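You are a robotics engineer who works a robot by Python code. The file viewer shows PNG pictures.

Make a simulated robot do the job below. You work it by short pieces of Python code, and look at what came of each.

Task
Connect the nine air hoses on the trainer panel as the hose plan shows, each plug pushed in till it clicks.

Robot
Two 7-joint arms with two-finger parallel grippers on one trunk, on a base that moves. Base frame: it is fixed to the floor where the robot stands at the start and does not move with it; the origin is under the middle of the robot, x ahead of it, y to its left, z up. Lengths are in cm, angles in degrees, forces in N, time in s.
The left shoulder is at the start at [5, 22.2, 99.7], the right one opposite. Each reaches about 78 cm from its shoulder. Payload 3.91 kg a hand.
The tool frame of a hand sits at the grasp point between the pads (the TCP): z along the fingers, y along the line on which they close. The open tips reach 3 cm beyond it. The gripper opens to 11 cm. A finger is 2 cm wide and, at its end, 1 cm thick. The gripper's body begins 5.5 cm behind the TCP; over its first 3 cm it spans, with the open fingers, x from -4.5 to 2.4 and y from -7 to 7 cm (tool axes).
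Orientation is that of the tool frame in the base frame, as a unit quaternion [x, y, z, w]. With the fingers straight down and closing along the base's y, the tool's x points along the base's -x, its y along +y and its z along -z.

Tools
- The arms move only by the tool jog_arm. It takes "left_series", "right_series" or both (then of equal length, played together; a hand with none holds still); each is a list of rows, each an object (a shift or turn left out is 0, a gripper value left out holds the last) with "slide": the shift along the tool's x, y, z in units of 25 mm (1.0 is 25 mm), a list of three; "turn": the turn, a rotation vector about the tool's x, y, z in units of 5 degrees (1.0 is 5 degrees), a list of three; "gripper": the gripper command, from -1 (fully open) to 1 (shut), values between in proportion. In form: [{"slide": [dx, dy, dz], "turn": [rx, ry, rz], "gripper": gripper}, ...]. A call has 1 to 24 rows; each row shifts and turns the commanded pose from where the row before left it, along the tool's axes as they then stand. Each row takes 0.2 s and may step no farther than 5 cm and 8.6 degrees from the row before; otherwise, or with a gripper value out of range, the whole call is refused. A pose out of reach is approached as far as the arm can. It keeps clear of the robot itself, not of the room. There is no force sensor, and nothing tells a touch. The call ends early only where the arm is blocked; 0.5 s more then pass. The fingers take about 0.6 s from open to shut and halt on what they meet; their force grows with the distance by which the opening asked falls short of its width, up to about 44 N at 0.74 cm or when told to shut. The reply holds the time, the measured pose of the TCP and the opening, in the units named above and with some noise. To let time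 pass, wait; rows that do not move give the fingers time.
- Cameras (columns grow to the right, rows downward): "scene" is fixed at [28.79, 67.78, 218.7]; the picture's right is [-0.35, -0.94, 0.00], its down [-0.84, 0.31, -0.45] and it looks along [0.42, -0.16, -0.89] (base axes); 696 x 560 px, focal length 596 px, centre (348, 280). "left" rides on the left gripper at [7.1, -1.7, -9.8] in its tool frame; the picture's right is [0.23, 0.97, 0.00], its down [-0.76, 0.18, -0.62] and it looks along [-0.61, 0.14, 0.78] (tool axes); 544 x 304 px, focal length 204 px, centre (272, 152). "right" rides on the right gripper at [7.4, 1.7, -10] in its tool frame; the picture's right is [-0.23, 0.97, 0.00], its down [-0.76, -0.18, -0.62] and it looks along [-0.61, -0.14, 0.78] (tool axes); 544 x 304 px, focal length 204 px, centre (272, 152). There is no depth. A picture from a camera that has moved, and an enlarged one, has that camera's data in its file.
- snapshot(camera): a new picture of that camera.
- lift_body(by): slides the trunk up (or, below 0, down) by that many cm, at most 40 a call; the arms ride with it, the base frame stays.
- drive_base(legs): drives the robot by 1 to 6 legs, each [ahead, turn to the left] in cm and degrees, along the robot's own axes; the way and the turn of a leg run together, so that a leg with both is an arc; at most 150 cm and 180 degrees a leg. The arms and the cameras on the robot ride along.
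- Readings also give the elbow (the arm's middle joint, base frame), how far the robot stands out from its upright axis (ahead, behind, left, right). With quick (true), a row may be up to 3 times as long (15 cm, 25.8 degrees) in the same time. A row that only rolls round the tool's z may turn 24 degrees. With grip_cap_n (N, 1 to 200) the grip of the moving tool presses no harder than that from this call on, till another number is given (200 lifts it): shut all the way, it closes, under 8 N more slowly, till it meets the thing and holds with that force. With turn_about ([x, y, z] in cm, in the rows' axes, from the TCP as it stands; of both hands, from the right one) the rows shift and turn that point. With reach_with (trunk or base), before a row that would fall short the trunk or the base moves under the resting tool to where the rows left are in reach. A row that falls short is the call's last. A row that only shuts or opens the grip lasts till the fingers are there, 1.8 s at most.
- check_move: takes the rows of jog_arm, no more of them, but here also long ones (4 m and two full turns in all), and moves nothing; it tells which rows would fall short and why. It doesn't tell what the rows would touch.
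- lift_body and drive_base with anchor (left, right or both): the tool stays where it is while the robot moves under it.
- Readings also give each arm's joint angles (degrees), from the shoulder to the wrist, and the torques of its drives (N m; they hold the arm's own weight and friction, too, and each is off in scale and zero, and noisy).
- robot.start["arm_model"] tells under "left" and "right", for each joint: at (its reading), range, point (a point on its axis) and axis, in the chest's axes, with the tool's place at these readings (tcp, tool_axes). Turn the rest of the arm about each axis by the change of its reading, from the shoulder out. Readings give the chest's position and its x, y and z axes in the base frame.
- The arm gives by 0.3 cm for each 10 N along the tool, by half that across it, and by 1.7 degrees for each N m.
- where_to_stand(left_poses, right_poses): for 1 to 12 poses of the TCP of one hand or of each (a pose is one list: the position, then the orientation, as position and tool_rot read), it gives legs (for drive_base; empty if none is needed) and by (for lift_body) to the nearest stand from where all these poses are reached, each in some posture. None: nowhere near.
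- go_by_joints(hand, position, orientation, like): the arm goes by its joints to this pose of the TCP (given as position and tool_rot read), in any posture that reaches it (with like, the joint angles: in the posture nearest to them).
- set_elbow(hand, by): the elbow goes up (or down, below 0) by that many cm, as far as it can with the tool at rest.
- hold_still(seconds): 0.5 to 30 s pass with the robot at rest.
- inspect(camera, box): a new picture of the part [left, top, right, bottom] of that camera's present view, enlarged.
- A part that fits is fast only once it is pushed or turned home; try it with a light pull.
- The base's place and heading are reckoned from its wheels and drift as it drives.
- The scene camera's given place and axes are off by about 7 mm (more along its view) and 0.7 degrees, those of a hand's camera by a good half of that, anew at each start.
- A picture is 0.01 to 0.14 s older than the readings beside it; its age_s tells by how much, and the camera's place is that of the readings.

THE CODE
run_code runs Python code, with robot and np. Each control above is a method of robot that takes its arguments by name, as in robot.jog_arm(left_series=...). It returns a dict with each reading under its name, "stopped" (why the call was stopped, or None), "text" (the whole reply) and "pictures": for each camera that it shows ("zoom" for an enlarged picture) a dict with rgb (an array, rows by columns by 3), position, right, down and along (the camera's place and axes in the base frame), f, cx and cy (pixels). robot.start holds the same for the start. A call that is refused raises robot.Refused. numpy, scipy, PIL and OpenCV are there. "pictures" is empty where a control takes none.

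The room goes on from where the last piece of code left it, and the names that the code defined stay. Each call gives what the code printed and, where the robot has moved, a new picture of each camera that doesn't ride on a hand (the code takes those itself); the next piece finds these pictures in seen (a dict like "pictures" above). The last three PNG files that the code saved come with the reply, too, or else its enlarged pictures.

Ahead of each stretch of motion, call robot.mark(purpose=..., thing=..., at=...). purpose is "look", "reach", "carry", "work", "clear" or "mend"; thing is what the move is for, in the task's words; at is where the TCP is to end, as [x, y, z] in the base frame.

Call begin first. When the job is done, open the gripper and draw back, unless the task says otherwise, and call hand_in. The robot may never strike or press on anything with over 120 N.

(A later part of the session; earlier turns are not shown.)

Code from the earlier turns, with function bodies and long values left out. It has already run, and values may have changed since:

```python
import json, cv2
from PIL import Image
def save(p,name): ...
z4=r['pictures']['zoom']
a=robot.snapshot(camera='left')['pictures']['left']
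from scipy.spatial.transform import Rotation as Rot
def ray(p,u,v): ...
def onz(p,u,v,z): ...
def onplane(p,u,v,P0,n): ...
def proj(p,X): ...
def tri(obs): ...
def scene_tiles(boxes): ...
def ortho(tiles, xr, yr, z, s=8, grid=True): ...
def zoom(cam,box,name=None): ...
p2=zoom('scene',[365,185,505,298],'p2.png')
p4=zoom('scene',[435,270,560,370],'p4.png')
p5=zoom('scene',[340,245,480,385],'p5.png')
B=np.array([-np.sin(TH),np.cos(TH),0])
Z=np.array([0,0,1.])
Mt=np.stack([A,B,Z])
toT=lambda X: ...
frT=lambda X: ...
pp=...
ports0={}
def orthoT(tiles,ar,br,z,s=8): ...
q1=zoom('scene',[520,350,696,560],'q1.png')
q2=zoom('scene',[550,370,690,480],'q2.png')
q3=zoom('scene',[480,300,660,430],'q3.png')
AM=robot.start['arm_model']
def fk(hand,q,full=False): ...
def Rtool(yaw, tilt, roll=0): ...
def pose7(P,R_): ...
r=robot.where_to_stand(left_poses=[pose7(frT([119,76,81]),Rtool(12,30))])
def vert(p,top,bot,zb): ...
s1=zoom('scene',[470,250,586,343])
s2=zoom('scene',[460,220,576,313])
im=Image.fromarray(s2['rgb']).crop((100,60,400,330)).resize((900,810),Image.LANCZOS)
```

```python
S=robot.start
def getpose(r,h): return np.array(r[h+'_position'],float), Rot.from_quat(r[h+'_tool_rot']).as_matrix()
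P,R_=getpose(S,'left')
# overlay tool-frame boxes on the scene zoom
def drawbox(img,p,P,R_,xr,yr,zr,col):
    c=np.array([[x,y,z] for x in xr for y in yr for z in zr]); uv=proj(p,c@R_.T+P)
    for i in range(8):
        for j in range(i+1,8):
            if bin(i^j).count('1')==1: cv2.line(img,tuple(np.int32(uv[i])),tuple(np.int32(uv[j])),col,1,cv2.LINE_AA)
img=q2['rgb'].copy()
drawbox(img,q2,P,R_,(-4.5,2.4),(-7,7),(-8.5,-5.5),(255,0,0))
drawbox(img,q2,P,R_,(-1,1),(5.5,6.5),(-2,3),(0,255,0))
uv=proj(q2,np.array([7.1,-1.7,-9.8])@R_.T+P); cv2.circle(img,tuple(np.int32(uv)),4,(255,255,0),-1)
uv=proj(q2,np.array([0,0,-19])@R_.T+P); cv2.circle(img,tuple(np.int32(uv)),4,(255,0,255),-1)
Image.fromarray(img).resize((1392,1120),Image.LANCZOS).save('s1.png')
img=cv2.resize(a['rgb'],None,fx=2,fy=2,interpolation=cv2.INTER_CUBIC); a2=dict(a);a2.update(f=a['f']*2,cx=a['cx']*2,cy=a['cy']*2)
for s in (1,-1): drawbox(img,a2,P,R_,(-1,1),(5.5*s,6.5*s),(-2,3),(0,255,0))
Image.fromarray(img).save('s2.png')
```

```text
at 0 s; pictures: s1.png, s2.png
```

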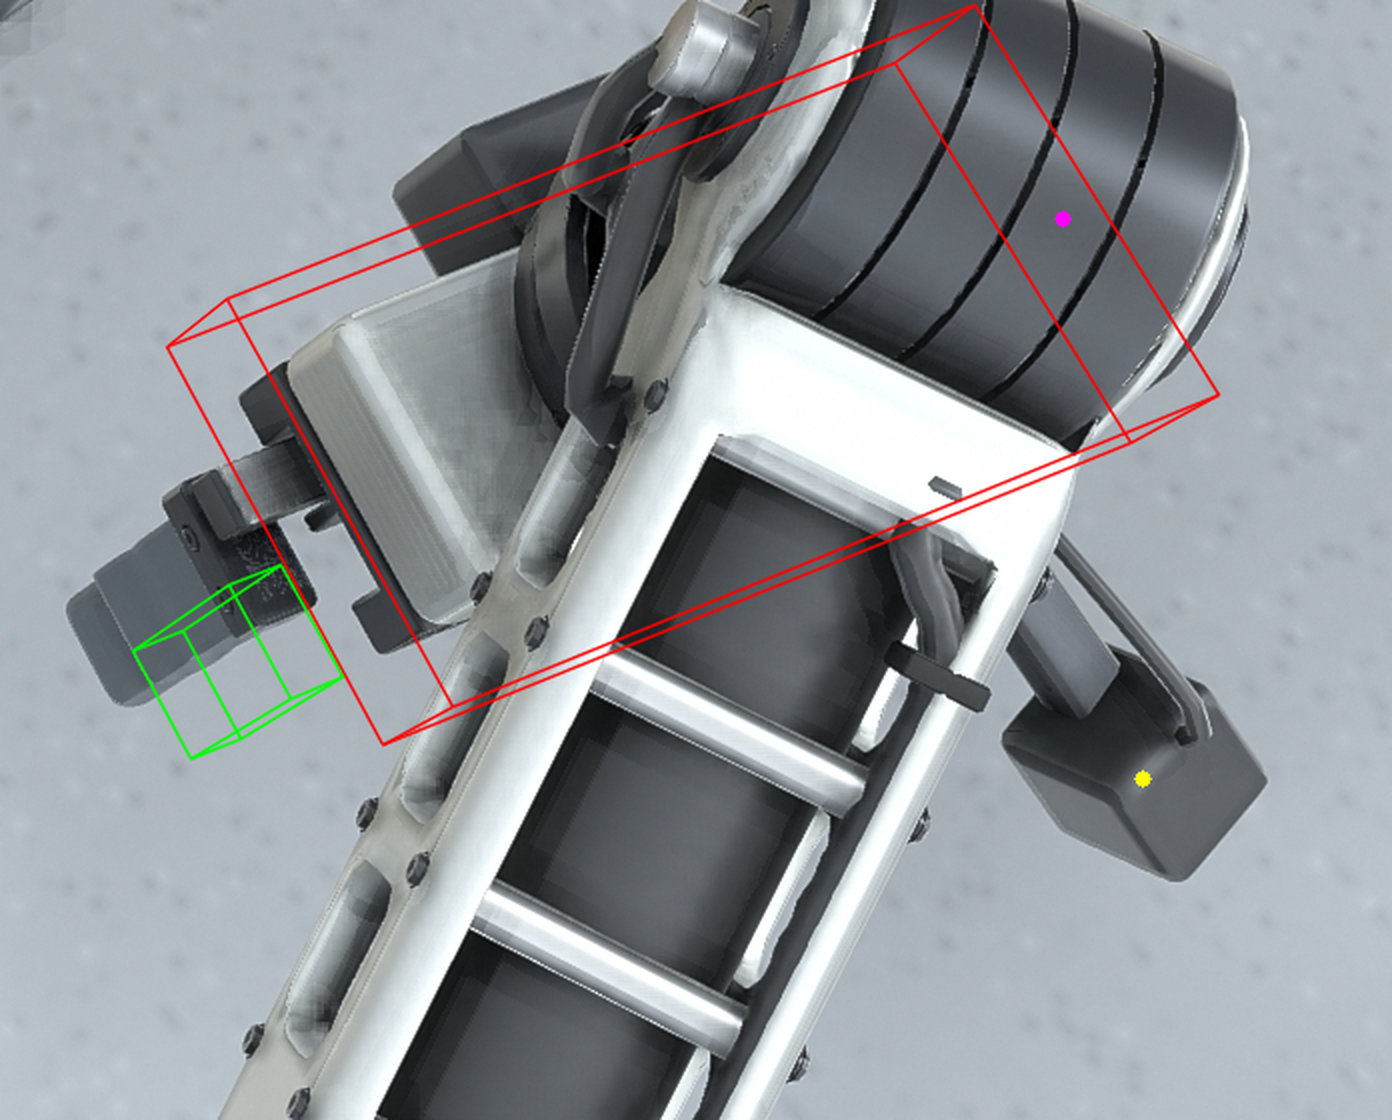

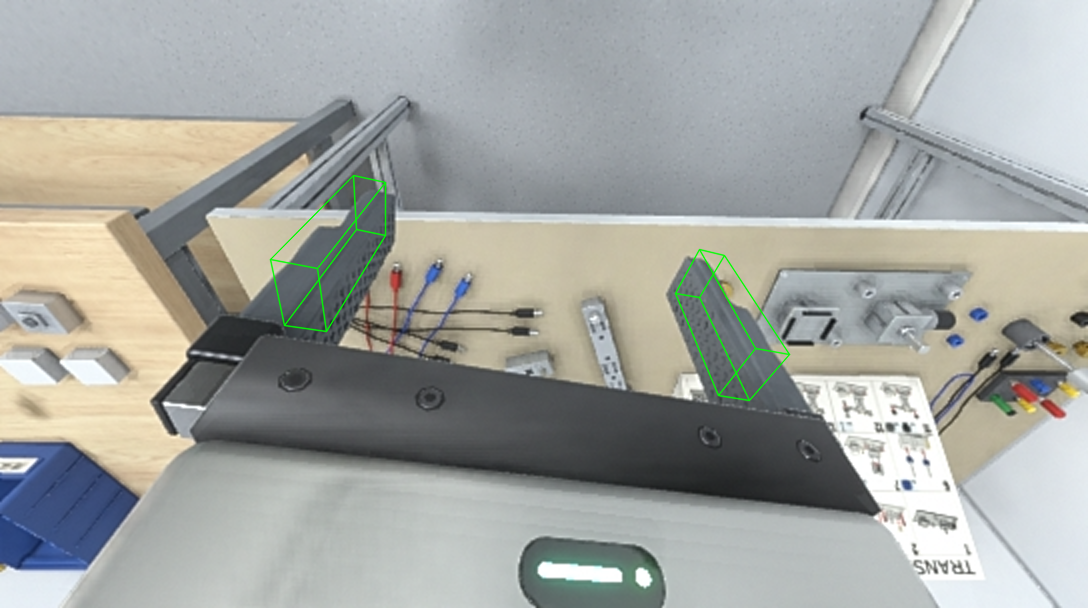

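```python
LIM=np.array(AM['left']['range'],float)
def ik(hand,P,R_,q0,iters=60,null=0.0,qpref=None):
    q=np.array(q0,float)
    for it in range(iters):
        p,r_,pts,axs=fk(hand,q,True)
        e=np.r_[(P-p)/20,Rot.from_matrix(R_@r_.T).as_rotvec()]
        if np.linalg.norm(e)<1e-4 and it>(3 if null else -1): break
        J=np.vstack([np.cross(axs,p-pts).T/20,axs.T])
        Ji=J.T@np.linalg.inv(J@J.T+1e-4*np.eye(6))
        dq=Ji@e
        if null and it<4:
            g=np.radians(qpref-q) if qpref is not None else -np.radians((q-LIM.mean(1))/((LIM[:,1]-LIM[:,0])/2)**2*100**2)
            dq+=null*(np.eye(7)-Ji@J)@g
        n=np.abs(dq).max()
        if n>0.3: dq*=0.3/n
        q=np.clip(q+np.degrees(dq),LIM[:,0],LIM[:,1])
    p,r_=fk(hand,q)
    return q,np.linalg.norm(P-p)+20*np.linalg.norm(Rot.from_matrix(R_@r_.T).as_rotvec())
def margin(q): return np.minimum(q-LIM[:,0],LIM[:,1]-q).min()
def chestT(a0,b0,hd,z):
    c,s=np.cos(np.radians(hd)),np.sin(np.radians(hd)); return np.array([a0,b0,z]),np.array([[c,-s,0],[s,c,0],[0,0,1]])
rng=np.random.default_rng(0)
def ikall(hand,P,R_,ch,n=40,show=6):
    Pc=ch[1].T@(P-ch[0]); Rc=ch[1].T@R_; out=[]
    for i in range(n):
        q,e=ik(hand,Pc,Rc,rng.uniform(LIM[:,0],LIM[:,1])*0.8)
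        if e<0.05: out.append(q)
    out.sort(key=lambda q:-margin(q))
    for q in out[:show]:
        el=ch[1]@fk(hand,q,True)[2][3]+ch[0]; print('  ',np.round(q),'m',round(margin(q)),'elb',np.round(el))
    return out
def gp(C,yaw,tilt,roll=0,zt=3.0):
    R_=Rtool(yaw,tilt,roll); return np.array(C,float)-R_[:,2]*zt,R_
ch=chestT(33,0,0,114.7)
for nm,h,ps in [('pickKa','right',gp([78.5,-4.5,78.3],63,45)),('V1k R roll','right',gp([97.4,6.8,85.3],0,45,50)),('V1k L roll','left',gp([97.4,6.8,85.3],0,45,50)),('LIFTk','right',gp([97.4,-20.6,98.8],0,45,0)),('STOPk','left',gp([97.4,11,98.8],0,45,0)),('V3k','right',gp([97.4,-5,85.3],0,45,0))]:
    print(nm,ps[0],ps[1][:,2]); ikall(h,*ps,ch)
print('wall',toT(onz(a2,830,210,0)),toT(onz(a2,935,0,0)),toT(onz(a2,866,115,0)),toT(onz(a2,404,101,0)))
```

```text
pickKa [77.54 -6.39 80.42] [ 0.32  0.63 -0.71]
   [  33.   39.  -57.  103. -120.   46.  -17.] m 41 elb [ 52. -40.  95.]
   [  31.   38.  -53.  103. -121.   49.  -19.] m 41 elb [ 51. -39.  94.]
   [  21.   30.  -38.  103. -125.   58.  -27.] m 39 elb [ 49. -36.  91.]
   [  19.   28.  -35.  103. -126.   61.  -28.] m 38 elb [ 48. -35.  90.]
   [  11.   13.  -19.  103. -134.   74.  -40.] m 30 elb [ 45. -28.  86.]
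   [  11.   12.  -18.  103. -135.   75.  -41.] m 29 elb [ 45. -28.  86.]
V1k R roll [95.28  5.17 86.66] [ 0.71  0.54 -0.45]
   [ 65.  14. -88.  68.  21. -23. -67.] m 37 elb [ 65. -27. 102.]
   [ 70.  13. -97.  68.  16. -21. -54.] m 36 elb [ 66. -27. 104.]
   [ 61.  13. -81.  68.  24. -24. -76.] m 36 elb [ 64. -27. 101.]
   [  73.   13. -103.   68.   12.  -20.  -44.] m 36 elb [ 66. -27. 106.]
   [  74.   13. -104.   68.   11.  -20.  -41.] m 36 elb [ 66. -27. 106.]
   [ 52.  10. -65.  68.  27. -28. -96.] m 33 elb [ 62. -26.  97.]
V1k L roll [95.28  5.17 86.66] [ 0.71  0.54 -0.45]
   [  66.   -6.  -90.   48.    7.  -87. -135.] m 17 elb [ 65.  17. 103.]
   [  67.   -6.  -91.   48.    9.  -87. -135.] m 17 elb [ 65.  17. 103.]
   [  70.   -7.  -99.   48.   17.  -86. -131.] m 16 elb [ 66.  17. 105.]
   [  72.   -7. -103.   48.   21.  -86. -129.] m 16 elb [ 66.  17. 105.]
   [  59.   -7.  -74.   48.   -9.  -87. -143.] m 16 elb [ 63.  17. 100.]
   [  79.   -9. -119.   48. -143.   82.   57.] m 14 elb [ 66.  16. 108.]
LIFTk [ 95.28 -20.6  100.92] [ 0.71  0.   -0.71]
   [  96.   42.  -99.   91. -124.   58.   62.] m 40 elb [ 61. -41. 117.]
   [ 103.   41. -109.   91. -121.   53.   65.] m 38 elb [ 61. -40. 119.]
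   [  65.   36.  -54.   91.   38.  -77. -137.] m 35 elb [ 61. -38. 105.]
   [ 108.   39. -116.   91. -119.   50.   68.] m 31 elb [ 61. -40. 121.]
   [  58.   31.  -43.   91.   32.  -81. -143.] m 29 elb [ 61. -37. 102.]
   [  72.   40.  -65.   91. -136.   72.   48.] m 28 elb [ 61. -40. 108.]
STOPk [ 95.28  11.   100.92] [ 0.71  0.   -0.71]
   [  87.   28.  -87.   87.   48.  -70. -115.] m 45 elb [ 65.  35. 114.]
   [  65.   21.  -54.   87.   29.  -83. -132.] m 32 elb [ 64.  31. 104.]
   [  65.   20.  -53.   87.   28.  -84. -133.] m 31 elb [ 64.  31. 104.]
   [  61.   18.  -47.   87.   24.  -86. -137.] m 29 elb [ 64.  30. 102.]
   [  52.    6.  -29.   87.    8.  -90. -152.] m 20 elb [62. 24. 98.]
   [  58.   14.  -41.   87. -161.   87.   39.] m 3 elb [ 63.  28. 100.]
V3k [95.28 -5.   87.42] [ 0.71  0.   -0.71]
   [  69.   16.  -85.   74.   29.  -64. -109.] m 39 elb [ 65. -28. 105.]
   [  64.   15.  -77.   74.   24.  -66. -114.] m 38 elb [ 65. -28. 102.]
   [  88.   12. -116.   74. -136.   52.   90.] m 28 elb [ 67. -27. 113.]
   [  97.    6. -132.   74.   52.  -44.  -81.] m 15 elb [ 68. -24. 117.]
   [  71.   16.  -87.   74. -150.   63.   73.] m 14 elb [ 66. -28. 105.]
   [  69.   16.  -84.   74. -152.   64.   71.] m 12 elb [ 65. -28. 104.]
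wall [ 90.09 106.91   0.  ] [ 33.69 107.1   -0.  ] [ 60.46 103.69   0.  ] [ 59.7 -29.3   0. ]
at 0 s; pictures: none, as the robot has not moved
```

```python
ST=dict(robot.start)
def upd(r):
    global ST
    ST={k:v for k,v in r.items() if k not in('pictures',)}
    if r.get('stopped'): print('STOPPED:',r['stopped'])
    return r
def show(keys=('left','right')):
    for h in keys:
        P,R_=getpose(ST,h); print(h,'T',toT(P),'z',toT(R_[:,2]),'x',toT(R_[:,0]),'open',ST[h+'_opening'],'q',ST[h+'_joint angles'],'elb',toT(ST[h+'_elbow']))
    print('t',ST['clock'],'base',ST['robot x, y, heading'],'chest',toT(ST['chest position']),'out',ST['stands out'])
robot.mark(purpose='reach',thing='black hose',at=frT([77.5,-6.4,80.4]).tolist())
r=upd(robot.lift_body(by=15)); print(r['text']); show()
q1=zoom('scene',[520,350,696,560],'q1.png')
```

```text
clock: 2.3
left_position: [35.98, 17.95, 131.7]
left_tool_rot: [-0.001, 1.0, 0.0, -0.001]
left_opening: 11.02
left_joint angles: [150.1, 32.4, -107.6, 79.0, 137.1, -115.2, 49.6]
left_joint torques: [8.39, -2.21, 3.92, -3.85, 0.03, -0.07, -0.08]
left_elbow: [18.52, 36.74, 136.81]
right_position: [32.21, -11.23, 137.39]
right_tool_rot: [0.0, 1.0, 0.001, 0.001]
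right_opening: 10.99
right_joint angles: [164.5, 15.8, -122.8, 67.6, -23.9, 115.0, -134.6]
right_joint torques: [6.54, 0.45, 1.1, -2.93, 0.02, 0.13, -0.05]
right_elbow: [13.89, -28.49, 142.31]
trunk travel left (down, up): [-38.9, 9.3]
robot x, y, heading: [-0.22, -0.17, -0.0]
stands out: [40.9, 29.3, 43.7, 36.2]
chest position: [0.16, -0.07, 114.76]
chest axes: [[1.0, 0.0, -0.0002], [0.0, 1.0, 0.0], [0.0002, 0.0, 1.0]]
left T [ 38.93  10.08 131.7 ] z [-0.  0. -1.] x [-0.98  0.21  0.  ] open 11.02 q [150.1, 32.4, -107.6, 79.0, 137.1, -115.2, 49.6] elb [ 25.75  32.09 136.81]
right T [ 29.17 -17.68 137.39] z [ 0.  0. -1.] x [-0.98  0.21 -0.  ] open 10.99 q [164.5, 15.8, -122.8, 67.6, -23.9, 115.0, -134.6] elb [  7.66 -30.76 142.31]
t 2.3 base [-0.22, -0.17, -0.0] chest [  0.14  -0.1  114.76] out [40.9, 29.3, 43.7, 36.2]
at 2 s; pictures: scene, q1.png
```

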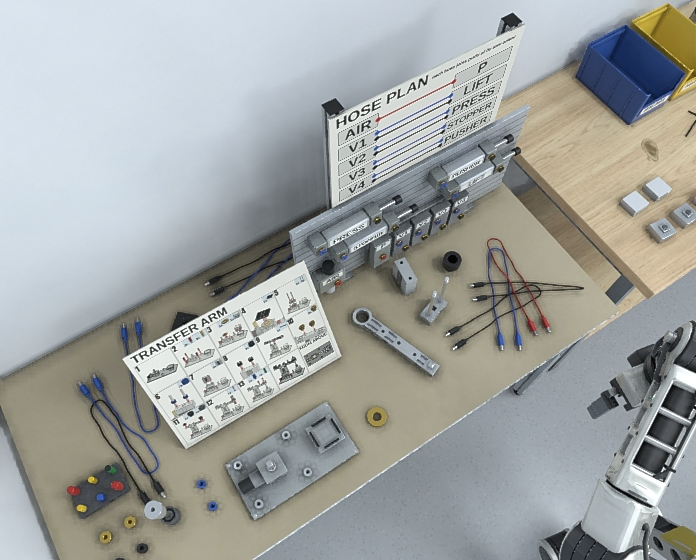

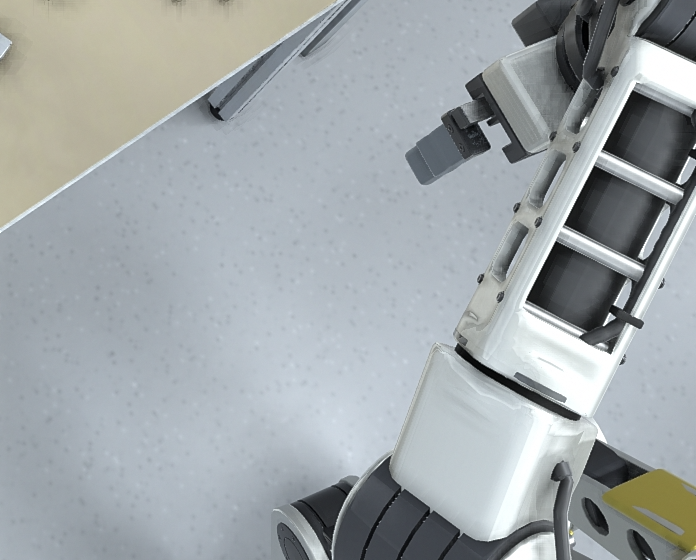

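```python
for z in (5,15,25,35): print(z,onz(q1,273,512,z),onz(q1,352,477,z))
for z in (60,70,80): print(z,onz(q1,598,440,z))
a=robot.snapshot(camera='left')['pictures']['left']; b=robot.snapshot(camera='right')['pictures']['right']
Image.fromarray(np.vstack([a['rgb'],b['rgb']])).resize((1088,1216),Image.LANCZOS).save('hands.png')
```

```text
5 [17.74  5.5   5.  ] [17.85 -5.64  5.  ]
15 [18.25  8.41 15.  ] [18.36 -2.2  15.  ]
25 [18.77 11.33 25.  ] [18.87  1.23 25.  ]
35 [19.29 14.24 35.  ] [19.38  4.67 35.  ]
60 [15.47 -9.85 60.  ]
70 [16.31 -4.96 70.  ]
80 [17.15 -0.07 80.  ]
at 2 s; pictures: hands.png
```

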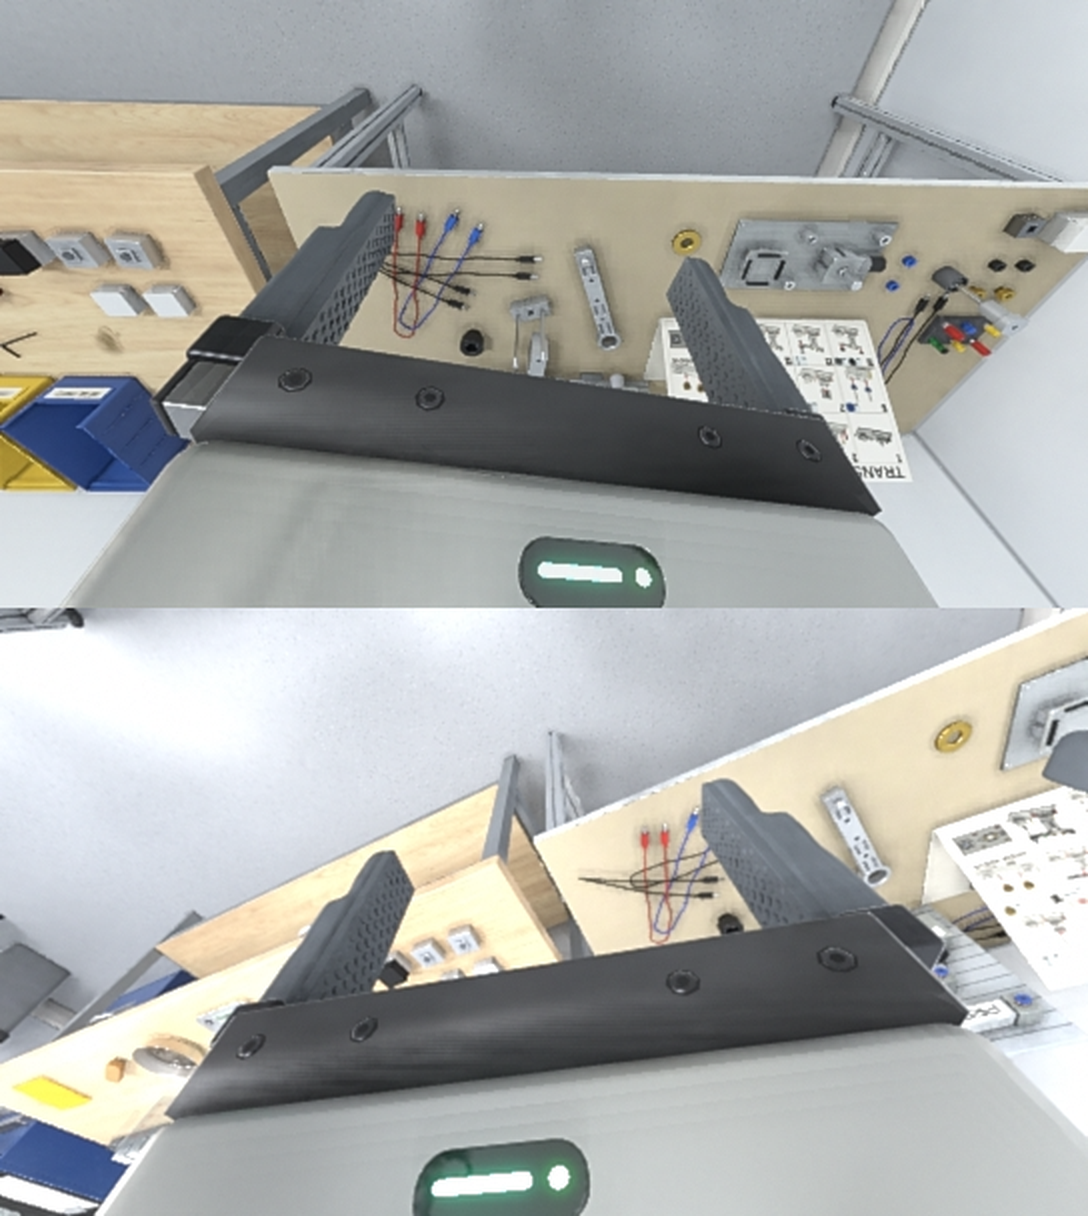

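```python
def simlegs(legs,s=None):
    x,y,h=s if s is not None else ST['robot x, y, heading']; h=np.radians(h)
    for L,t in legs:
        t=np.radians(t)
        if abs(t)<1e-6: x+=L*np.cos(h);y+=L*np.sin(h)
        else: x+=L/t*(np.sin(h+t)-np.sin(h)); y+=-L/t*(np.cos(h+t)-np.cos(h))
        h+=t
    return toT([x,y,0])[:2],np.degrees(h)-12
legs=[[16,20],[18.8,-8]]; print(simlegs(legs))
r=upd(robot.drive_base(legs=legs)); show()
a=robot.snapshot(camera='left')['pictures']['left']; b=robot.snapshot(camera='right')['pictures']['right']
Image.fromarray(np.vstack([a['rgb'],b['rgb']])).resize((1088,1216),Image.LANCZOS).save('hands.png')
```

```text
(array([34.4 ,  0.63]), np.float64(0.0))
left T [ 70.56  19.   131.65] z [-0.  0. -1.] x [-1. -0.  0.] open 11.02 q [150.1, 32.4, -107.5, 79.0, 137.1, -115.2, 49.6] elb [ 52.84  37.55 136.92]
right T [ 66.8  -10.39 137.39] z [-0.  0. -1.] x [-1.  0.  0.] open 10.99 q [164.4, 15.8, -122.7, 67.5, -24.0, 115.1, -134.7] elb [ 48.42 -27.95 142.76]
t 5.3 base [33.57, 7.86, 12.0] chest [ 34.56   0.86 114.8 ] out [40.9, 29.3, 43.6, 36.2]
at 5 s; pictures: scene, hands.png
```

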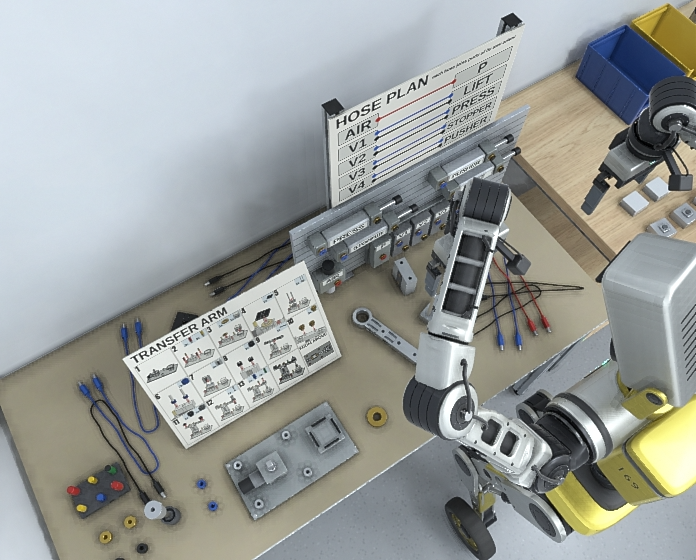

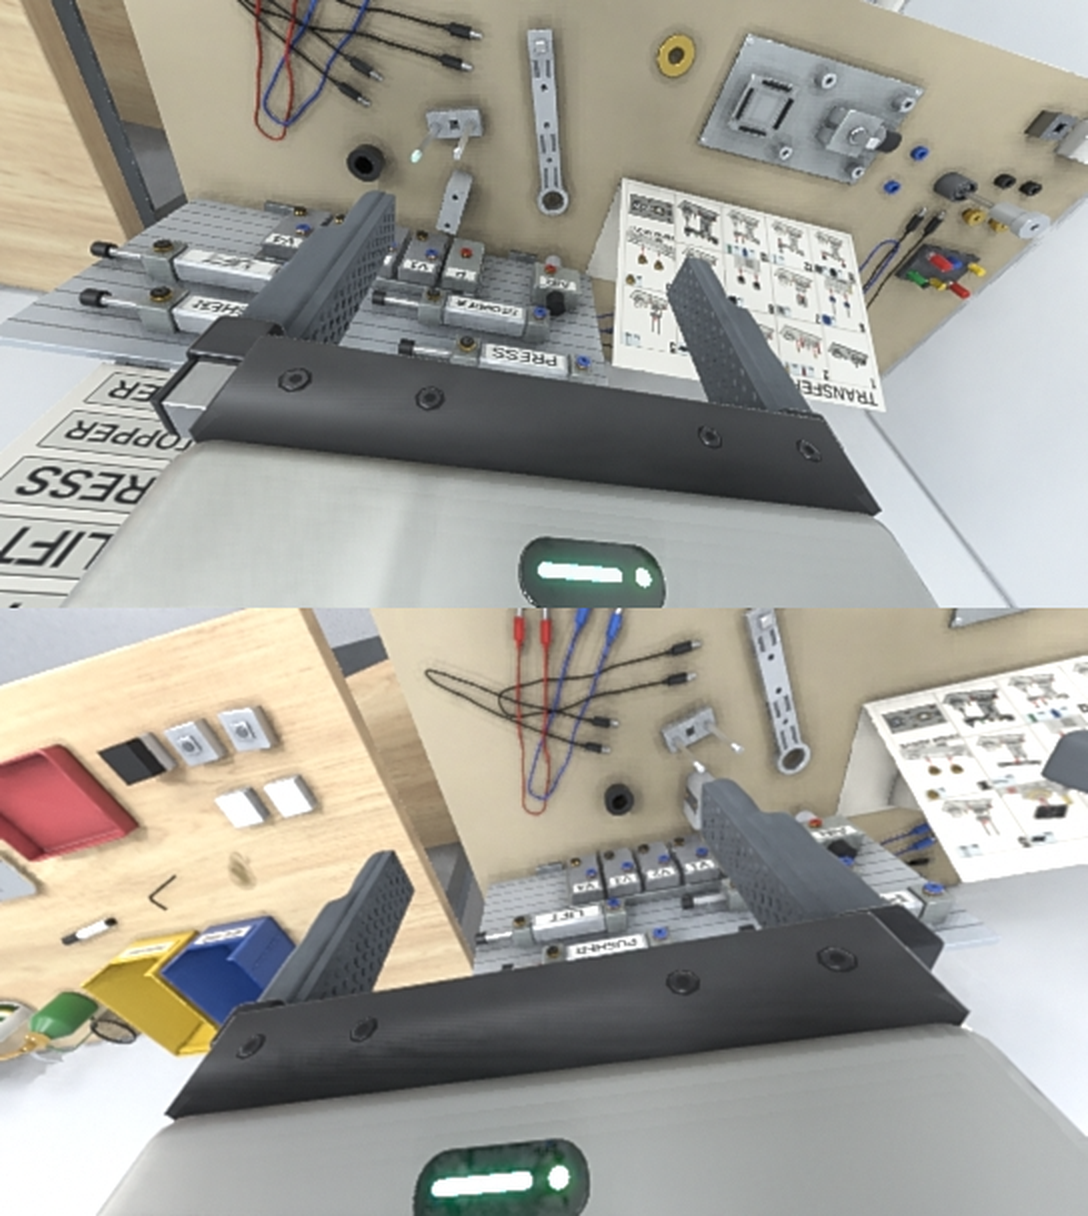

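```python
def camnow(cam): return robot.snapshot(camera=cam)['pictures'][cam]
def look_at(cam,X,base=None,mag=6.0):
    base=base or camnow(cam); H,W=base['rgb'].shape[:2]
    u,v=proj(base,X); w,h=W/mag,H/mag
    if not(0<u<W and 0<v<H) or np.dot(X-base['position'],base['along'])<0: return None
    l=min(max(u-w/2,0),W-w); t=min(max(v-h/2,0),H-h)
    return robot.inspect(camera=cam,box=[int(l),int(t),int(l+w+0.5),int(t+h+0.5)])['pictures']['zoom']
def crop(p,uv,hw=50,up=2):
    M=np.array([[up,0,(hw-uv[0]+0.5)*up-0.5],[0,up,(hw-uv[1]+0.5)*up-0.5]],float)
    return cv2.warpAffine(p['rgb'],M,(2*hw*up,2*hw*up),flags=cv2.INTER_CUBIC)
def montage(ims,cols,name,labels=None):
    h,w=ims[0].shape[:2]; rows=(len(ims)+cols-1)//cols; out=np.zeros((rows*h,cols*w,3),np.uint8)
    for i,im in enumerate(ims):
        im=im.copy()
        if labels: cv2.putText(im,labels[i],(3,14),0,.5,(255,255,0),1,cv2.LINE_AA)
        out[i//cols*h:(i//cols+1)*h,i%cols*w:(i%cols+1)*w]=im
    Image.fromarray(out).save(name)
V1={}
for cam,base in (('left',a),('right',b)):
    ims=[];lb=[]
    for k,X in ports0.items():
        p=look_at(cam,frT(X),base)
        if p is None: continue
        V1[cam,k]=p; ims.append(crop(p,proj(p,frT(X)),50,2)); lb.append(k)
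    montage(ims,6,cam+'_ports.png',lb)
```

```text
at 5 s; pictures: left_ports.png, right_ports.png
```

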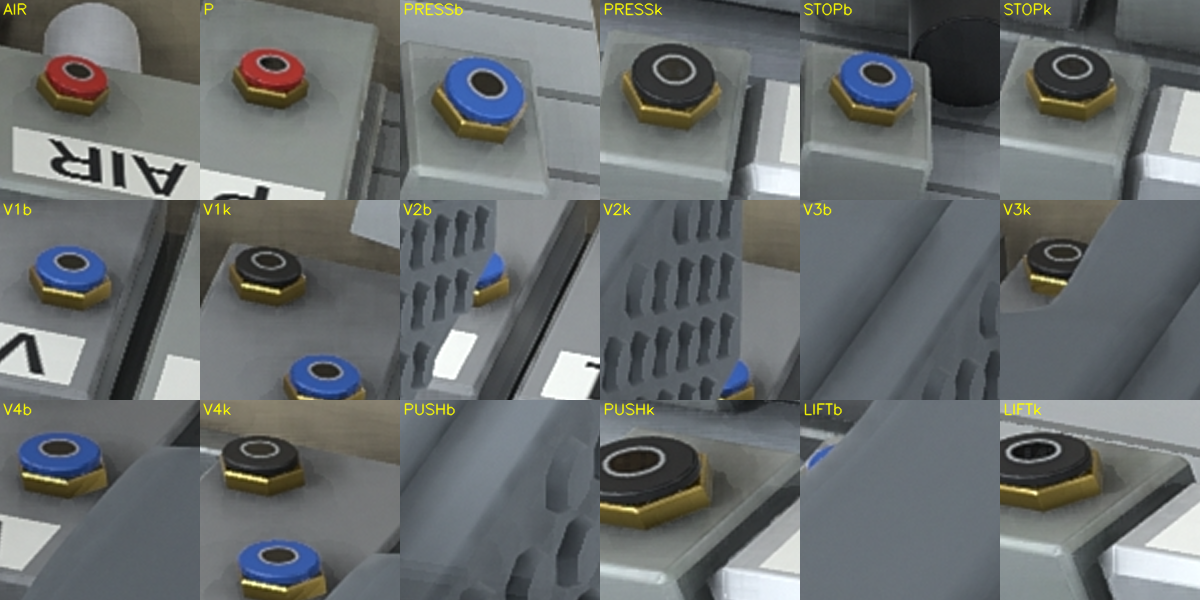

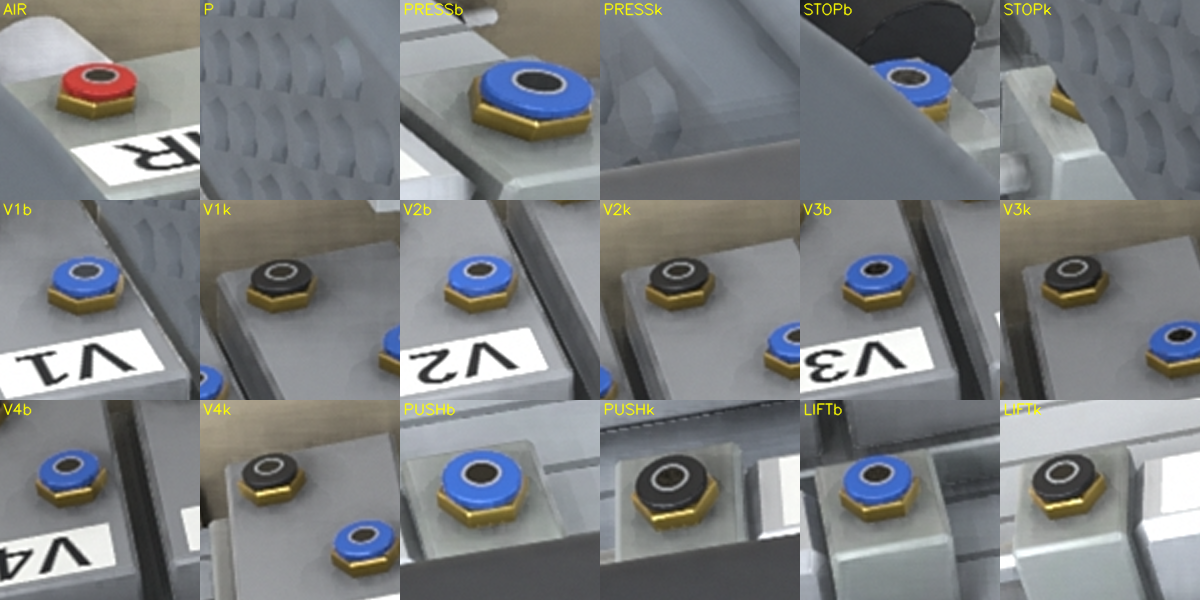

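```python
from scipy import optimize, ndimage
def samp(img,uv): return ndimage.map_coordinates(img,[uv[...,1]-0.5,uv[...,0]-0.5],order=1,mode='nearest')
ang=np.linspace(0,2*np.pi,48,endpoint=False)
def find_ring(p,X,rng_=1.3,r0=0.36,Bv=None):
    Bv=B if Bv is None else Bv
    g=p['rgb'].astype(float).min(2); g=ndimage.gaussian_filter(g,0.5)
    circ=np.cos(ang)[:,None]*Bv+np.sin(ang)[:,None]*Z
    def sc(db,dz,r):
        C=X+np.asarray(db)[...,None]*Bv+np.asarray(dz)[...,None]*Z
        f=lambda rr: samp(g,proj(p,C[...,None,:]+circ*rr))
        on=f(r); d=np.minimum(on-f(r*0.6),on-f(r*1.45))
        return np.clip(d,-30,70).mean(-1)
    gb,gz=np.meshgrid(np.arange(-rng_,rng_,0.04),np.arange(-rng_,rng_,0.04)); s=sc(gb,gz,r0); i=np.unravel_index(s.argmax(),s.shape)
    def sc2(v):
        C=X+v[0]*Bv+v[1]*Z; f=lambda rr: samp(g,proj(p,C+circ*rr)); return -(f(v[2])-0.5*f(v[2]*0.7)-0.5*f(v[2]*1.3)).mean()
    x0=np.array([gb[i],gz[i],r0])
    o=optimize.minimize(sc2,x0,method='Nelder-Mead',options=dict(xatol=1e-3,fatol=1e-2,initial_simplex=x0+np.r_[np.zeros((1,3)),np.eye(3)*0.02]))
    C=X+o.x[0]*Bv+o.x[1]*Z
    return proj(p,C),s.max(),o.x[2],C
OBS=[]  # cam, epoch, name, pic meta, uv
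meta=lambda p:{k:(np.array(v) if k in('position','right','down','along') else v) for k,v in p.items() if k!='rgb'}
for (cam,k),p in V1.items():
    uv,s,r_,C=find_ring(p,frT(ports0[k]),1.6); print(cam,k,round(s),round(r_,3),toT(C)-ports0[k])
    if s>18: OBS.append((cam,1,k,meta(p),uv))
for k,(p,u,v) in pp.items():
    uv,s,r_,C=find_ring(p,frT(ports0[k]),0.4); print('scene',k,round(s),round(r_,3),toT(C)-ports0[k])
    if s>10: OBS.append(('scene',0,k,meta(p),uv))
```

```text
left AIR 32 0.401 [ 0.   -0.59 -1.2 ]
left P 39 0.401 [ 0.   -0.93 -1.49]
left PRESSb 51 0.39 [ 0.   -0.25 -0.41]
left PRESSk 61 0.389 [ 0.   -0.63 -0.75]
left STOPb 44 0.389 [ 0.   -0.53 -0.8 ]
left STOPk 61 0.396 [ 0.   -0.81 -1.  ]
left V1b 36 0.397 [ 0.   -1.   -1.44]
left V1k 37 0.399 [ 0.   -1.18 -1.64]
left V2b 3 0.375 [ 0.   -0.32  1.44]
left V2k 2 0.331 [0.   0.03 1.46]
left V3b 0 0.428 [ 0.    1.21 -1.12]
left V3k 7 0.308 [ 0.   -1.24 -0.76]
left V4b 14 0.364 [ 0.   -1.14 -0.79]
left V4k 12 0.412 [ 0.   -1.24 -0.97]
left PUSHb 1 0.337 [0.   1.62 0.42]
left PUSHk 50 0.396 [ 0.   -1.54 -0.7 ]
left LIFTb 0 0.351 [ 0.    0.92 -0.38]
left LIFTk 12 0.307 [ 0.   -1.26 -0.15]
right AIR 34 0.399 [ 0.   0.6 -1.2]
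right P 0 0.431 [ 0.   -1.46 -0.09]
right PRESSb 47 0.394 [ 0.    0.96 -0.35]
right PRESSk 1 0.37 [ 0.   -0.65  1.34]
right STOPb 37 0.395 [ 0.    0.62 -0.8 ]
right STOPk 3 0.531 [ 0.   -1.19  1.45]
right V1b 39 0.4 [ 0.    0.07 -1.53]
right V1k 8 0.328 [ 0.   -0.52 -0.53]
right V2b 27 0.397 [ 0.   -0.17 -1.67]
right V2k 6 0.313 [ 0.   -0.69 -0.69]
right V3b 5 0.381 [ 0.    0.28 -1.44]
right V3k 6 0.335 [ 0.   -0.9  -0.91]
right V4b 8 0.387 [ 0.   -1.   -0.99]
right V4k 7 0.382 [ 0.   -0.64 -1.1 ]
right PUSHb 54 0.4 [ 0.   -0.19 -0.96]
right PUSHk 57 0.399 [ 0.   -0.7  -0.92]
right LIFTb 41 0.397 [ 0.   -0.42 -1.21]
right LIFTk 61 0.398 [ 0.   -1.09 -1.44]
scene AIR 6 0.386 [ 0.   -0.18 -0.52]
scene P -1 0.397 [ 0.   -0.04  0.09]
scene PRESSb 48 0.388 [ 0.   -0.11 -0.31]
scene PRESSk 9 0.387 [ 0.   -0.25 -0.51]
scene STOPb 38 0.386 [ 0.   -0.22 -0.42]
scene STOPk 39 0.386 [ 0.   -0.19 -0.45]
scene V1b 1 0.362 [0.   0.04 0.1 ]
scene V1k 2 0.344 [ 0.   -0.36  0.08]
scene V2b 2 0.364 [ 0.   -0.16  0.12]
scene V2k 1 0.372 [0.   0.05 0.1 ]
scene V3b 0 0.361 [ 0.   -0.05  0.12]
scene V3k 2 0.364 [ 0.   -0.19  0.03]
scene V4b -1 0.369 [ 0.   -0.09 -0.07]
scene V4k 2 0.365 [ 0.   -0.21  0.  ]
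scene PUSHb 43 0.387 [ 0.   -0.24 -0.42]
scene PUSHk 57 0.384 [ 0.   -0.12 -0.17]
scene LIFTb 40 0.391 [ 0.   -0.2  -0.29]
scene LIFTk 49 0.382 [ 0.   -0.21 -0.27]
at 5 s; pictures: none, as the robot has not moved
```

```python
OBS=[]
for (cam,k),p in V1.items():
    off=np.array([0,-1.0 if cam=='left' else 0,-1.3])
    uv,s,r_,C=find_ring(p,frT(ports0[k]+off),1.5,0.39)
    if s>22: OBS.append((cam,1,k,meta(p),uv)); print(cam,k,round(s),round(r_,3),toT(C)-ports0[k])
for k,(p,u,v) in pp.items():
    uv,s,r_,C=find_ring(p,frT(ports0[k]+[0,-.2,-.4]),0.6,0.385)
    if s>15: OBS.append(('scene',0,k,meta(p),uv))
    else: print('scene miss',k,s)
CAL={c:np.zeros(6) for c in ('left','right','scene')}
def fix(p,cam,cal=None):
    c=CAL[cam] if cal is None else cal
    Rc=np.stack([p['right'],p['down'],p['along']],1).astype(float)
    u_,_,vt=np.linalg.svd(Rc); Rc=u_@vt
    q=dict(p); q['position']=np.array(p['position'])+Rc@c[:3]; R2=Rc@Rot.from_rotvec(np.radians(c[3:])).as_matrix()
    q['right'],q['down'],q['along']=R2.T; return q
names=list(ports0)
def epochX(X,e):  # world point (epoch 1 frame) as seen in the odometry frame of another epoch: e=(dx,dy,dyaw about [90,20])
    c=np.array([90,20,0.]); return Rot.from_rotvec([0,0,np.radians(e[2])]).apply(X-c)+c+np.array([e[0],e[1],0])
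def ba(OBS,extra_names=[],verbose=True):
    nm=names+list(extra_names); eps=sorted({o[1] for o in OBS if o[0]!='scene'}-{1})
    def unpack(x):
        cal={c:x[6*i:6*i+6] for i,c in enumerate(('left','right','scene'))}
        pl=x[18:20]; E={e:x[20+3*i:23+3*i] for i,e in enumerate(eps)}; L=x[20+3*len(eps):].reshape(-1,3)
        return cal,pl,E,dict(zip(nm,L))
    def res(x,det=False):
        cal,pl,E,L=unpack(x); out=[]
        for cam,e,k,p,uv in OBS:
            X=frT(L[k]); X=epochX(X,E[e]) if (cam!='scene' and e!=1) else X
            q=fix(p,cam,cal[cam]); dist=np.dot(X-q['position'],q['along'])
            sig=np.hypot(0.5,p['f']*(np.hypot(0.02/dist,0.0006) if cam!='scene' else 0.0001))
            out.append((proj(q,X)-uv)/sig)
        if det: return np.array(out)
        out=list(np.ravel(out))
        for c in cal:
            s=(0.7,0.7) if c=='scene' else (0.35,0.35); out+=list(cal[c][:3]/s[0])+list(cal[c][3:]/s[1])
        for e in E: out+=list(E[e]/np.array([3,3,2]))
        for k in names: out.append((L[k][0]-pl[0]-pl[1]*L[k][1])/0.02)
        for grp in (['V1b','V2b','V3b','V4b'],['V1k','V2k','V3k','V4k'],['STOPb','STOPk','LIFTb','LIFTk'],['PRESSb','PRESSk','PUSHb','PUSHk']):
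            for k in grp[1:]: out.append((L[k][2]-L[grp[0]][2])/0.02)
        return np.array(out)
    x0=np.r_[CAL['left'],CAL['right'],CAL['scene'],98.65,0,np.zeros(3*len(eps)),np.ravel([LM[k] for k in nm])]
    o=optimize.least_squares(res,x0,loss='soft_l1',f_scale=2)
    cal,pl,E,L=unpack(o.x); sd=np.sqrt(np.diag(np.linalg.inv(o.jac.T@o.jac)))
    if verbose:
        print('rms',np.sqrt((res(o.x,True)**2).mean()),'plane',pl,np.degrees(pl[1]),'E',E)
        for i,c in enumerate(cal): print(c,cal[c],sd[6*i:6*i+6])
        for k,s in zip(nm,sd[20+3*len(eps):].reshape(-1,3)): print(k,L[k],s)
    return cal,pl,E,L,res(o.x,True)
LM=dict(ports0)
cal,pl,E,L,rs=ba(OBS)
```

```text
left AIR 46 0.401 [ 0.   -0.59 -1.2 ]
left P 56 0.401 [ 0.   -0.93 -1.49]
left PRESSb 64 0.389 [ 0.   -0.25 -0.41]
left PRESSk 70 0.389 [ 0.   -0.63 -0.75]
left STOPb 57 0.388 [ 0.   -0.53 -0.8 ]
left STOPk 69 0.396 [ 0.   -0.81 -1.  ]
left V1b 51 0.397 [ 0.   -1.   -1.44]
left V1k 58 0.399 [ 0.   -1.18 -1.64]
left V3k 48 0.395 [ 0.   -1.62 -1.92]
left V4b 49 0.395 [ 0.   -1.74 -1.87]
left V4k 57 0.395 [ 0.   -1.86 -2.04]
left PUSHk 70 0.396 [ 0.   -1.54 -0.7 ]
left LIFTk 67 0.397 [ 0.   -2.   -1.18]
right AIR 45 0.399 [ 0.   0.6 -1.2]
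right PRESSb 63 0.394 [ 0.    0.97 -0.35]
right STOPb 52 0.395 [ 0.    0.62 -0.8 ]
right V1b 51 0.401 [ 0.    0.07 -1.52]
right V1k 56 0.399 [ 0.   -0.09 -1.72]
right V2b 55 0.397 [ 0.   -0.17 -1.67]
right V2k 59 0.402 [ 0.   -0.27 -1.83]
right V3b 48 0.396 [ 0.   -0.38 -1.76]
right V3k 55 0.4 [ 0.   -0.54 -2.05]
right V4b 45 0.406 [ 0.   -0.72 -2.04]
right V4k 55 0.404 [ 0.   -0.8  -2.21]
right PUSHb 69 0.399 [ 0.   -0.19 -0.96]
right PUSHk 70 0.399 [ 0.   -0.7  -0.92]
right LIFTb 61 0.397 [ 0.   -0.42 -1.21]
right LIFTk 69 0.398 [ 0.   -1.1  -1.44]
rms 0.1445532101587727 plane [97.31  0.  ] 0.27070437940557696 E {}
left [ 0.   -0.21 -0.39 -0.18  0.25  0.14] [0.26 0.26 0.3  0.16 0.21 0.2 ]
right [ 0.1   0.14  0.35  0.21 -0.02 -0.04] [0.29 0.26 0.3  0.16 0.2  0.2 ]
scene [-0.27 -0.04 -0.04 -0.12  0.49  0.44] [0.43 0.33 0.63 0.13 0.14 0.23]
AIR [97.44 26.76 87.84] [0.41 0.33 0.62]
P [97.37 13.37 87.86] [0.41 0.31 0.62]
PRESSb [ 97.45  30.49 107.16] [0.41 0.33 0.47]
PRESSk [ 97.39  16.2  107.17] [0.41 0.29 0.47]
STOPb [97.43 25.01 99.24] [0.41 0.32 0.53]
STOPk [97.36 10.72 99.24] [0.41 0.3  0.53]
V1b [97.35  8.61 90.02] [0.41 0.31 0.6 ]
V1k [97.34  6.22 85.48] [0.41 0.31 0.64]
V2b [97.32  2.66 90.02] [0.41 0.31 0.6 ]
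V2k [97.31  0.26 85.48] [0.41 0.32 0.64]
V3b [97.3  -3.3  90.02] [0.42 0.33 0.6 ]
V3k [97.28 -5.69 85.48] [0.42 0.34 0.64]
V4b [97.27 -9.26 90.02] [0.42 0.35 0.6 ]
V4k [ 97.25 -11.66  85.48] [0.43 0.36 0.64]
PUSHb [ 97.3   -1.77 107.16] [0.42 0.31 0.47]
PUSHk [ 97.24 -16.1  107.17] [0.43 0.37 0.47]
LIFTb [97.28 -6.76 99.24] [0.42 0.33 0.53]
LIFTk [ 97.21 -21.08  99.24] [0.44 0.4  0.53]
at 5 s; pictures: none, as the robot has not moved
```

```python
CAL.update(cal); LM.update(L)
X=frT([80,-4,78.3])
k1=look_at('left',X,a); k2=look_at('right',X,b); k3=look_at('scene',X)
Image.fromarray(np.vstack([k1['rgb'],k2['rgb']])).save('k.png'); save(k3,'k3.png')
```

```text
at 5 s; pictures: k.png, k3.png
```

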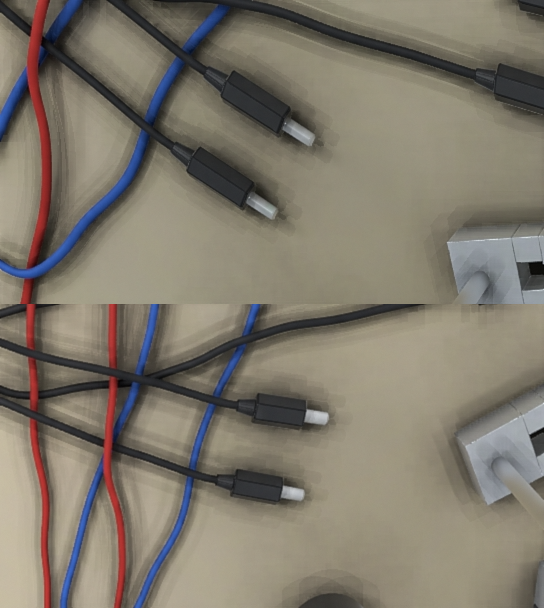

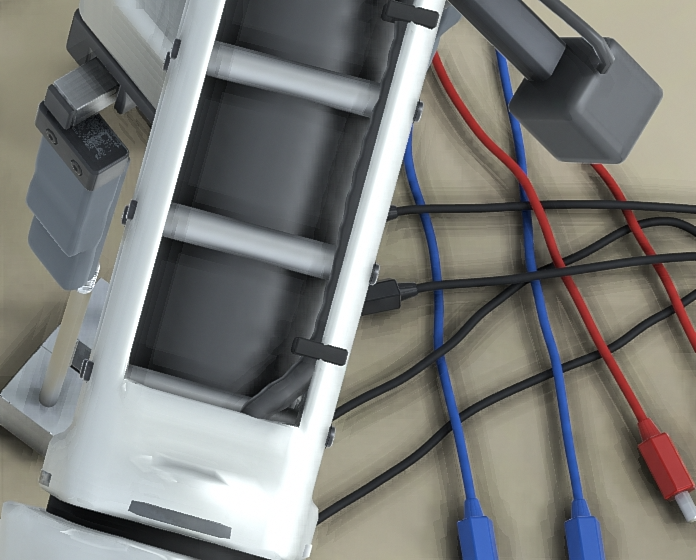

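```python
F=lambda p,c: fix(p,c)
def triT(obs):
    X,e=tri(obs); return toT(X),e
for o in [((313,139),(328,114),(208,168)),((286,124),(305,112),(234,163)),((227,87),(255,104),(290,153)),((206,73),(239,101),(307,149)),((276,213),(304,191),(189,92)),((193,162),(235,178),(271,80))]:
    print(triT([(F(k1,'left'),*o[0]),(F(k2,'right'),*o[1]),(F(p4,'scene'),*o[2])]))
from scipy.spatial.transform import Slerp
def TP(h):
    P,R_=getpose(ST,h); return toT(P),Mt@R_
CMD={h:TP(h) for h in ('left','right')}
GR={'left':-1.0,'right':-1.0}
def gcmd(w): return float(np.clip(1-2*w/11.0,-1,1))
def dense(p0,wps,smooth=3.0,n=60):
    # polyline of poses through waypoints, corners rounded
    Ps=[p0[0]]+[w[0] for w in wps]; Rs=[p0[1]]+[w[1] for w in wps]; P=[];Q=[]
    for i in range(len(wps)):
        s=np.linspace(0,1,n,endpoint=False); P.append(Ps[i]+np.outer(s,Ps[i+1]-Ps[i]))
        rv=Rot.from_matrix(Rs[i+1]@Rs[i].T).as_rotvec(); Q.append((Rot.from_rotvec(np.outer(s,rv))*Rot.from_matrix(Rs[i])).as_matrix())
    return np.vstack(P+[Ps[-1][None]]),np.concatenate(Q+[Rs[-1][None]])
def path(p0,wps,v=4.0,w=7.5,n=None,ease=True):
    P,Q=dense(p0,wps); rr=Rot.from_matrix(Q)
    c=np.r_[0,np.cumsum(np.maximum(np.linalg.norm(np.diff(P,axis=0),axis=1)/v,np.degrees((rr[1:]*rr[:-1].inv()).magnitude())/w)+1e-9)]
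    if n is None: n=max(1,int(np.ceil(c[-1]+(1.0 if ease and c[-1]>2 else 0))))
    wt=np.ones(n)
    if ease and n>=4: wt[0]=wt[-1]=0.5
    s=np.minimum(np.cumsum(wt)/wt.sum()*c[-1],c[-1])
    return list(zip(np.stack([np.interp(s,c,P[:,i]) for i in range(3)],1),Slerp(c,rr)(s).as_matrix()))
def torows(p0,poses,grip=None):
    rows=[];P,R_=p0
    for i,(Pn,Rn) in enumerate(poses):
        row={'slide':(R_.T@(Pn-P)/2.5).tolist(),'turn':(np.degrees(Rot.from_matrix(R_.T@Rn).as_rotvec())/5).tolist()}
        if grip is not None and grip[i] is not None: row['gripper']=float(grip[i])
        rows.append(row);P,R_=Pn,Rn
    return rows
def plan(left=None,right=None,v=4.0,w=7.5,n=None,gl=None,gr=None,ease=True):
    W={h:x for h,x in (('left',left),('right',right)) if x is not None}
    if n is None: n=max(len(path(CMD[h],x,v,w,None,ease)) for h,x in W.items())
    out={}
    for h,x in W.items():
        poses=path(CMD[h],x,v,w,n,ease); g={'left':gl,'right':gr}[h]
        grip=None if g is None else (g if isinstance(g,list) else [g]*n)
        out[h]=(poses,torows(CMD[h],poses,grip))
    return out
def check(pl):
    n=len(next(iter(pl.values()))[1])
    r=robot.check_move(**{h+'_series':x[1][:24] for h,x in pl.items()}); print('rows',n,r['text'])
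    return r
def run(pl,**kw):
    n=len(next(iter(pl.values()))[1])
    for i in range(0,n,24):
        r=upd(robot.jog_arm(**{h+'_series':x[1][i:i+24] for h,x in pl.items()},**kw))
        for h,x in pl.items(): CMD[h]=x[0][min(i+24,n)-1]
        if r.get('stopped'): break
    for h in pl:
        P,R_=TP(h); print(h,'err',P-CMD[h][0],np.degrees(Rot.from_matrix(R_@CMD[h][1].T).as_rotvec()),'open',ST[h+'_opening'],'q',np.round(ST[h+'_joint angles']),'elb',np.round(toT(ST[h+'_elbow'])))
    return r
def back(ps,d): return (ps[0]-ps[1][:,2]*d,ps[1])
G=gp([78.3,-4.3,78.3],62,45)
pl_=plan(right=[back(G,9)],gr=gcmd(2.8)); check(pl_)
```

```text
(array([78.13, -1.21, 80.7 ]), [array([-0.9,  0.9]), array([0.2, 0.3]), array([0.2, 1.4])])
(array([77.73, -2.35, 80.75]), [array([-1. , -0.3]), array([ 0.2, -0.1]), array([-0.7,  0.3])])
(array([76.77, -4.78, 80.82]), [array([-1.3, -2. ]), array([0.2, 0.1]), array([-1.6, -0.5])])
(array([76.44, -5.56, 80.89]), [array([-0.3, -1. ]), array([0.1, 0.4]), array([-0.4, -0.1])])
(array([81.66, -2.91, 80.68]), [array([-0.5,  1.3]), array([0.1, 0.1]), array([0.5, 1.4])])
(array([80.12, -6.37, 80.92]), [array([-0.8, -1.9]), array([0.2, 0.6]), array([-1. , -0.3])])
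rows 18 every row is in reach
at 5 s; pictures: scene
```

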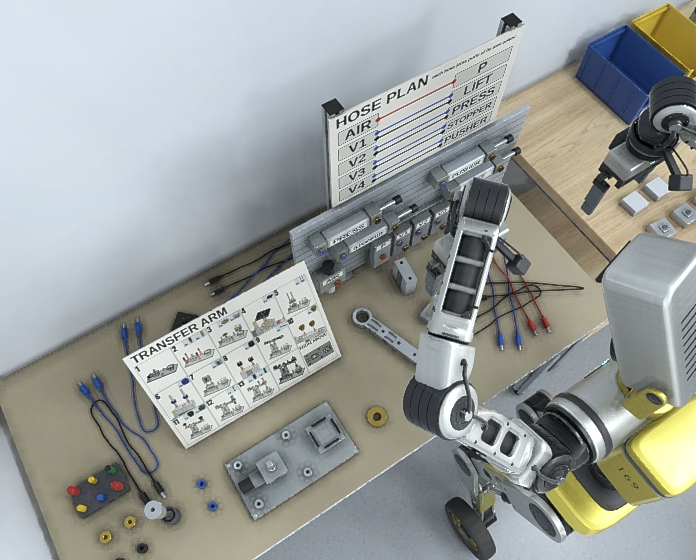

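```python
G=gp([77.2,-3.7,80.8],68,45)
robot.mark(purpose='reach',thing='black hose plug',at=frT(G[0]).tolist())
pl_=plan(right=[back(G,9)],gr=gcmd(2.8)); run(pl_)
b2=camnow('right'); k4=look_at('right',frT([78.5,-4,80]),b2,3.5)
Image.fromarray(np.vstack([b2['rgb'],k4['rgb']])).resize((1088,1216),Image.LANCZOS).save('k.png')
```

```text
right err [ 0.13 -0.03  0.09] [ 0.13 -0.12  0.22] open 2.79 q [  96.   61. -122.  122.  -93.   21.  -13.] elb [ 56. -46. 115.]
at 9 s; pictures: scene, k.png
```

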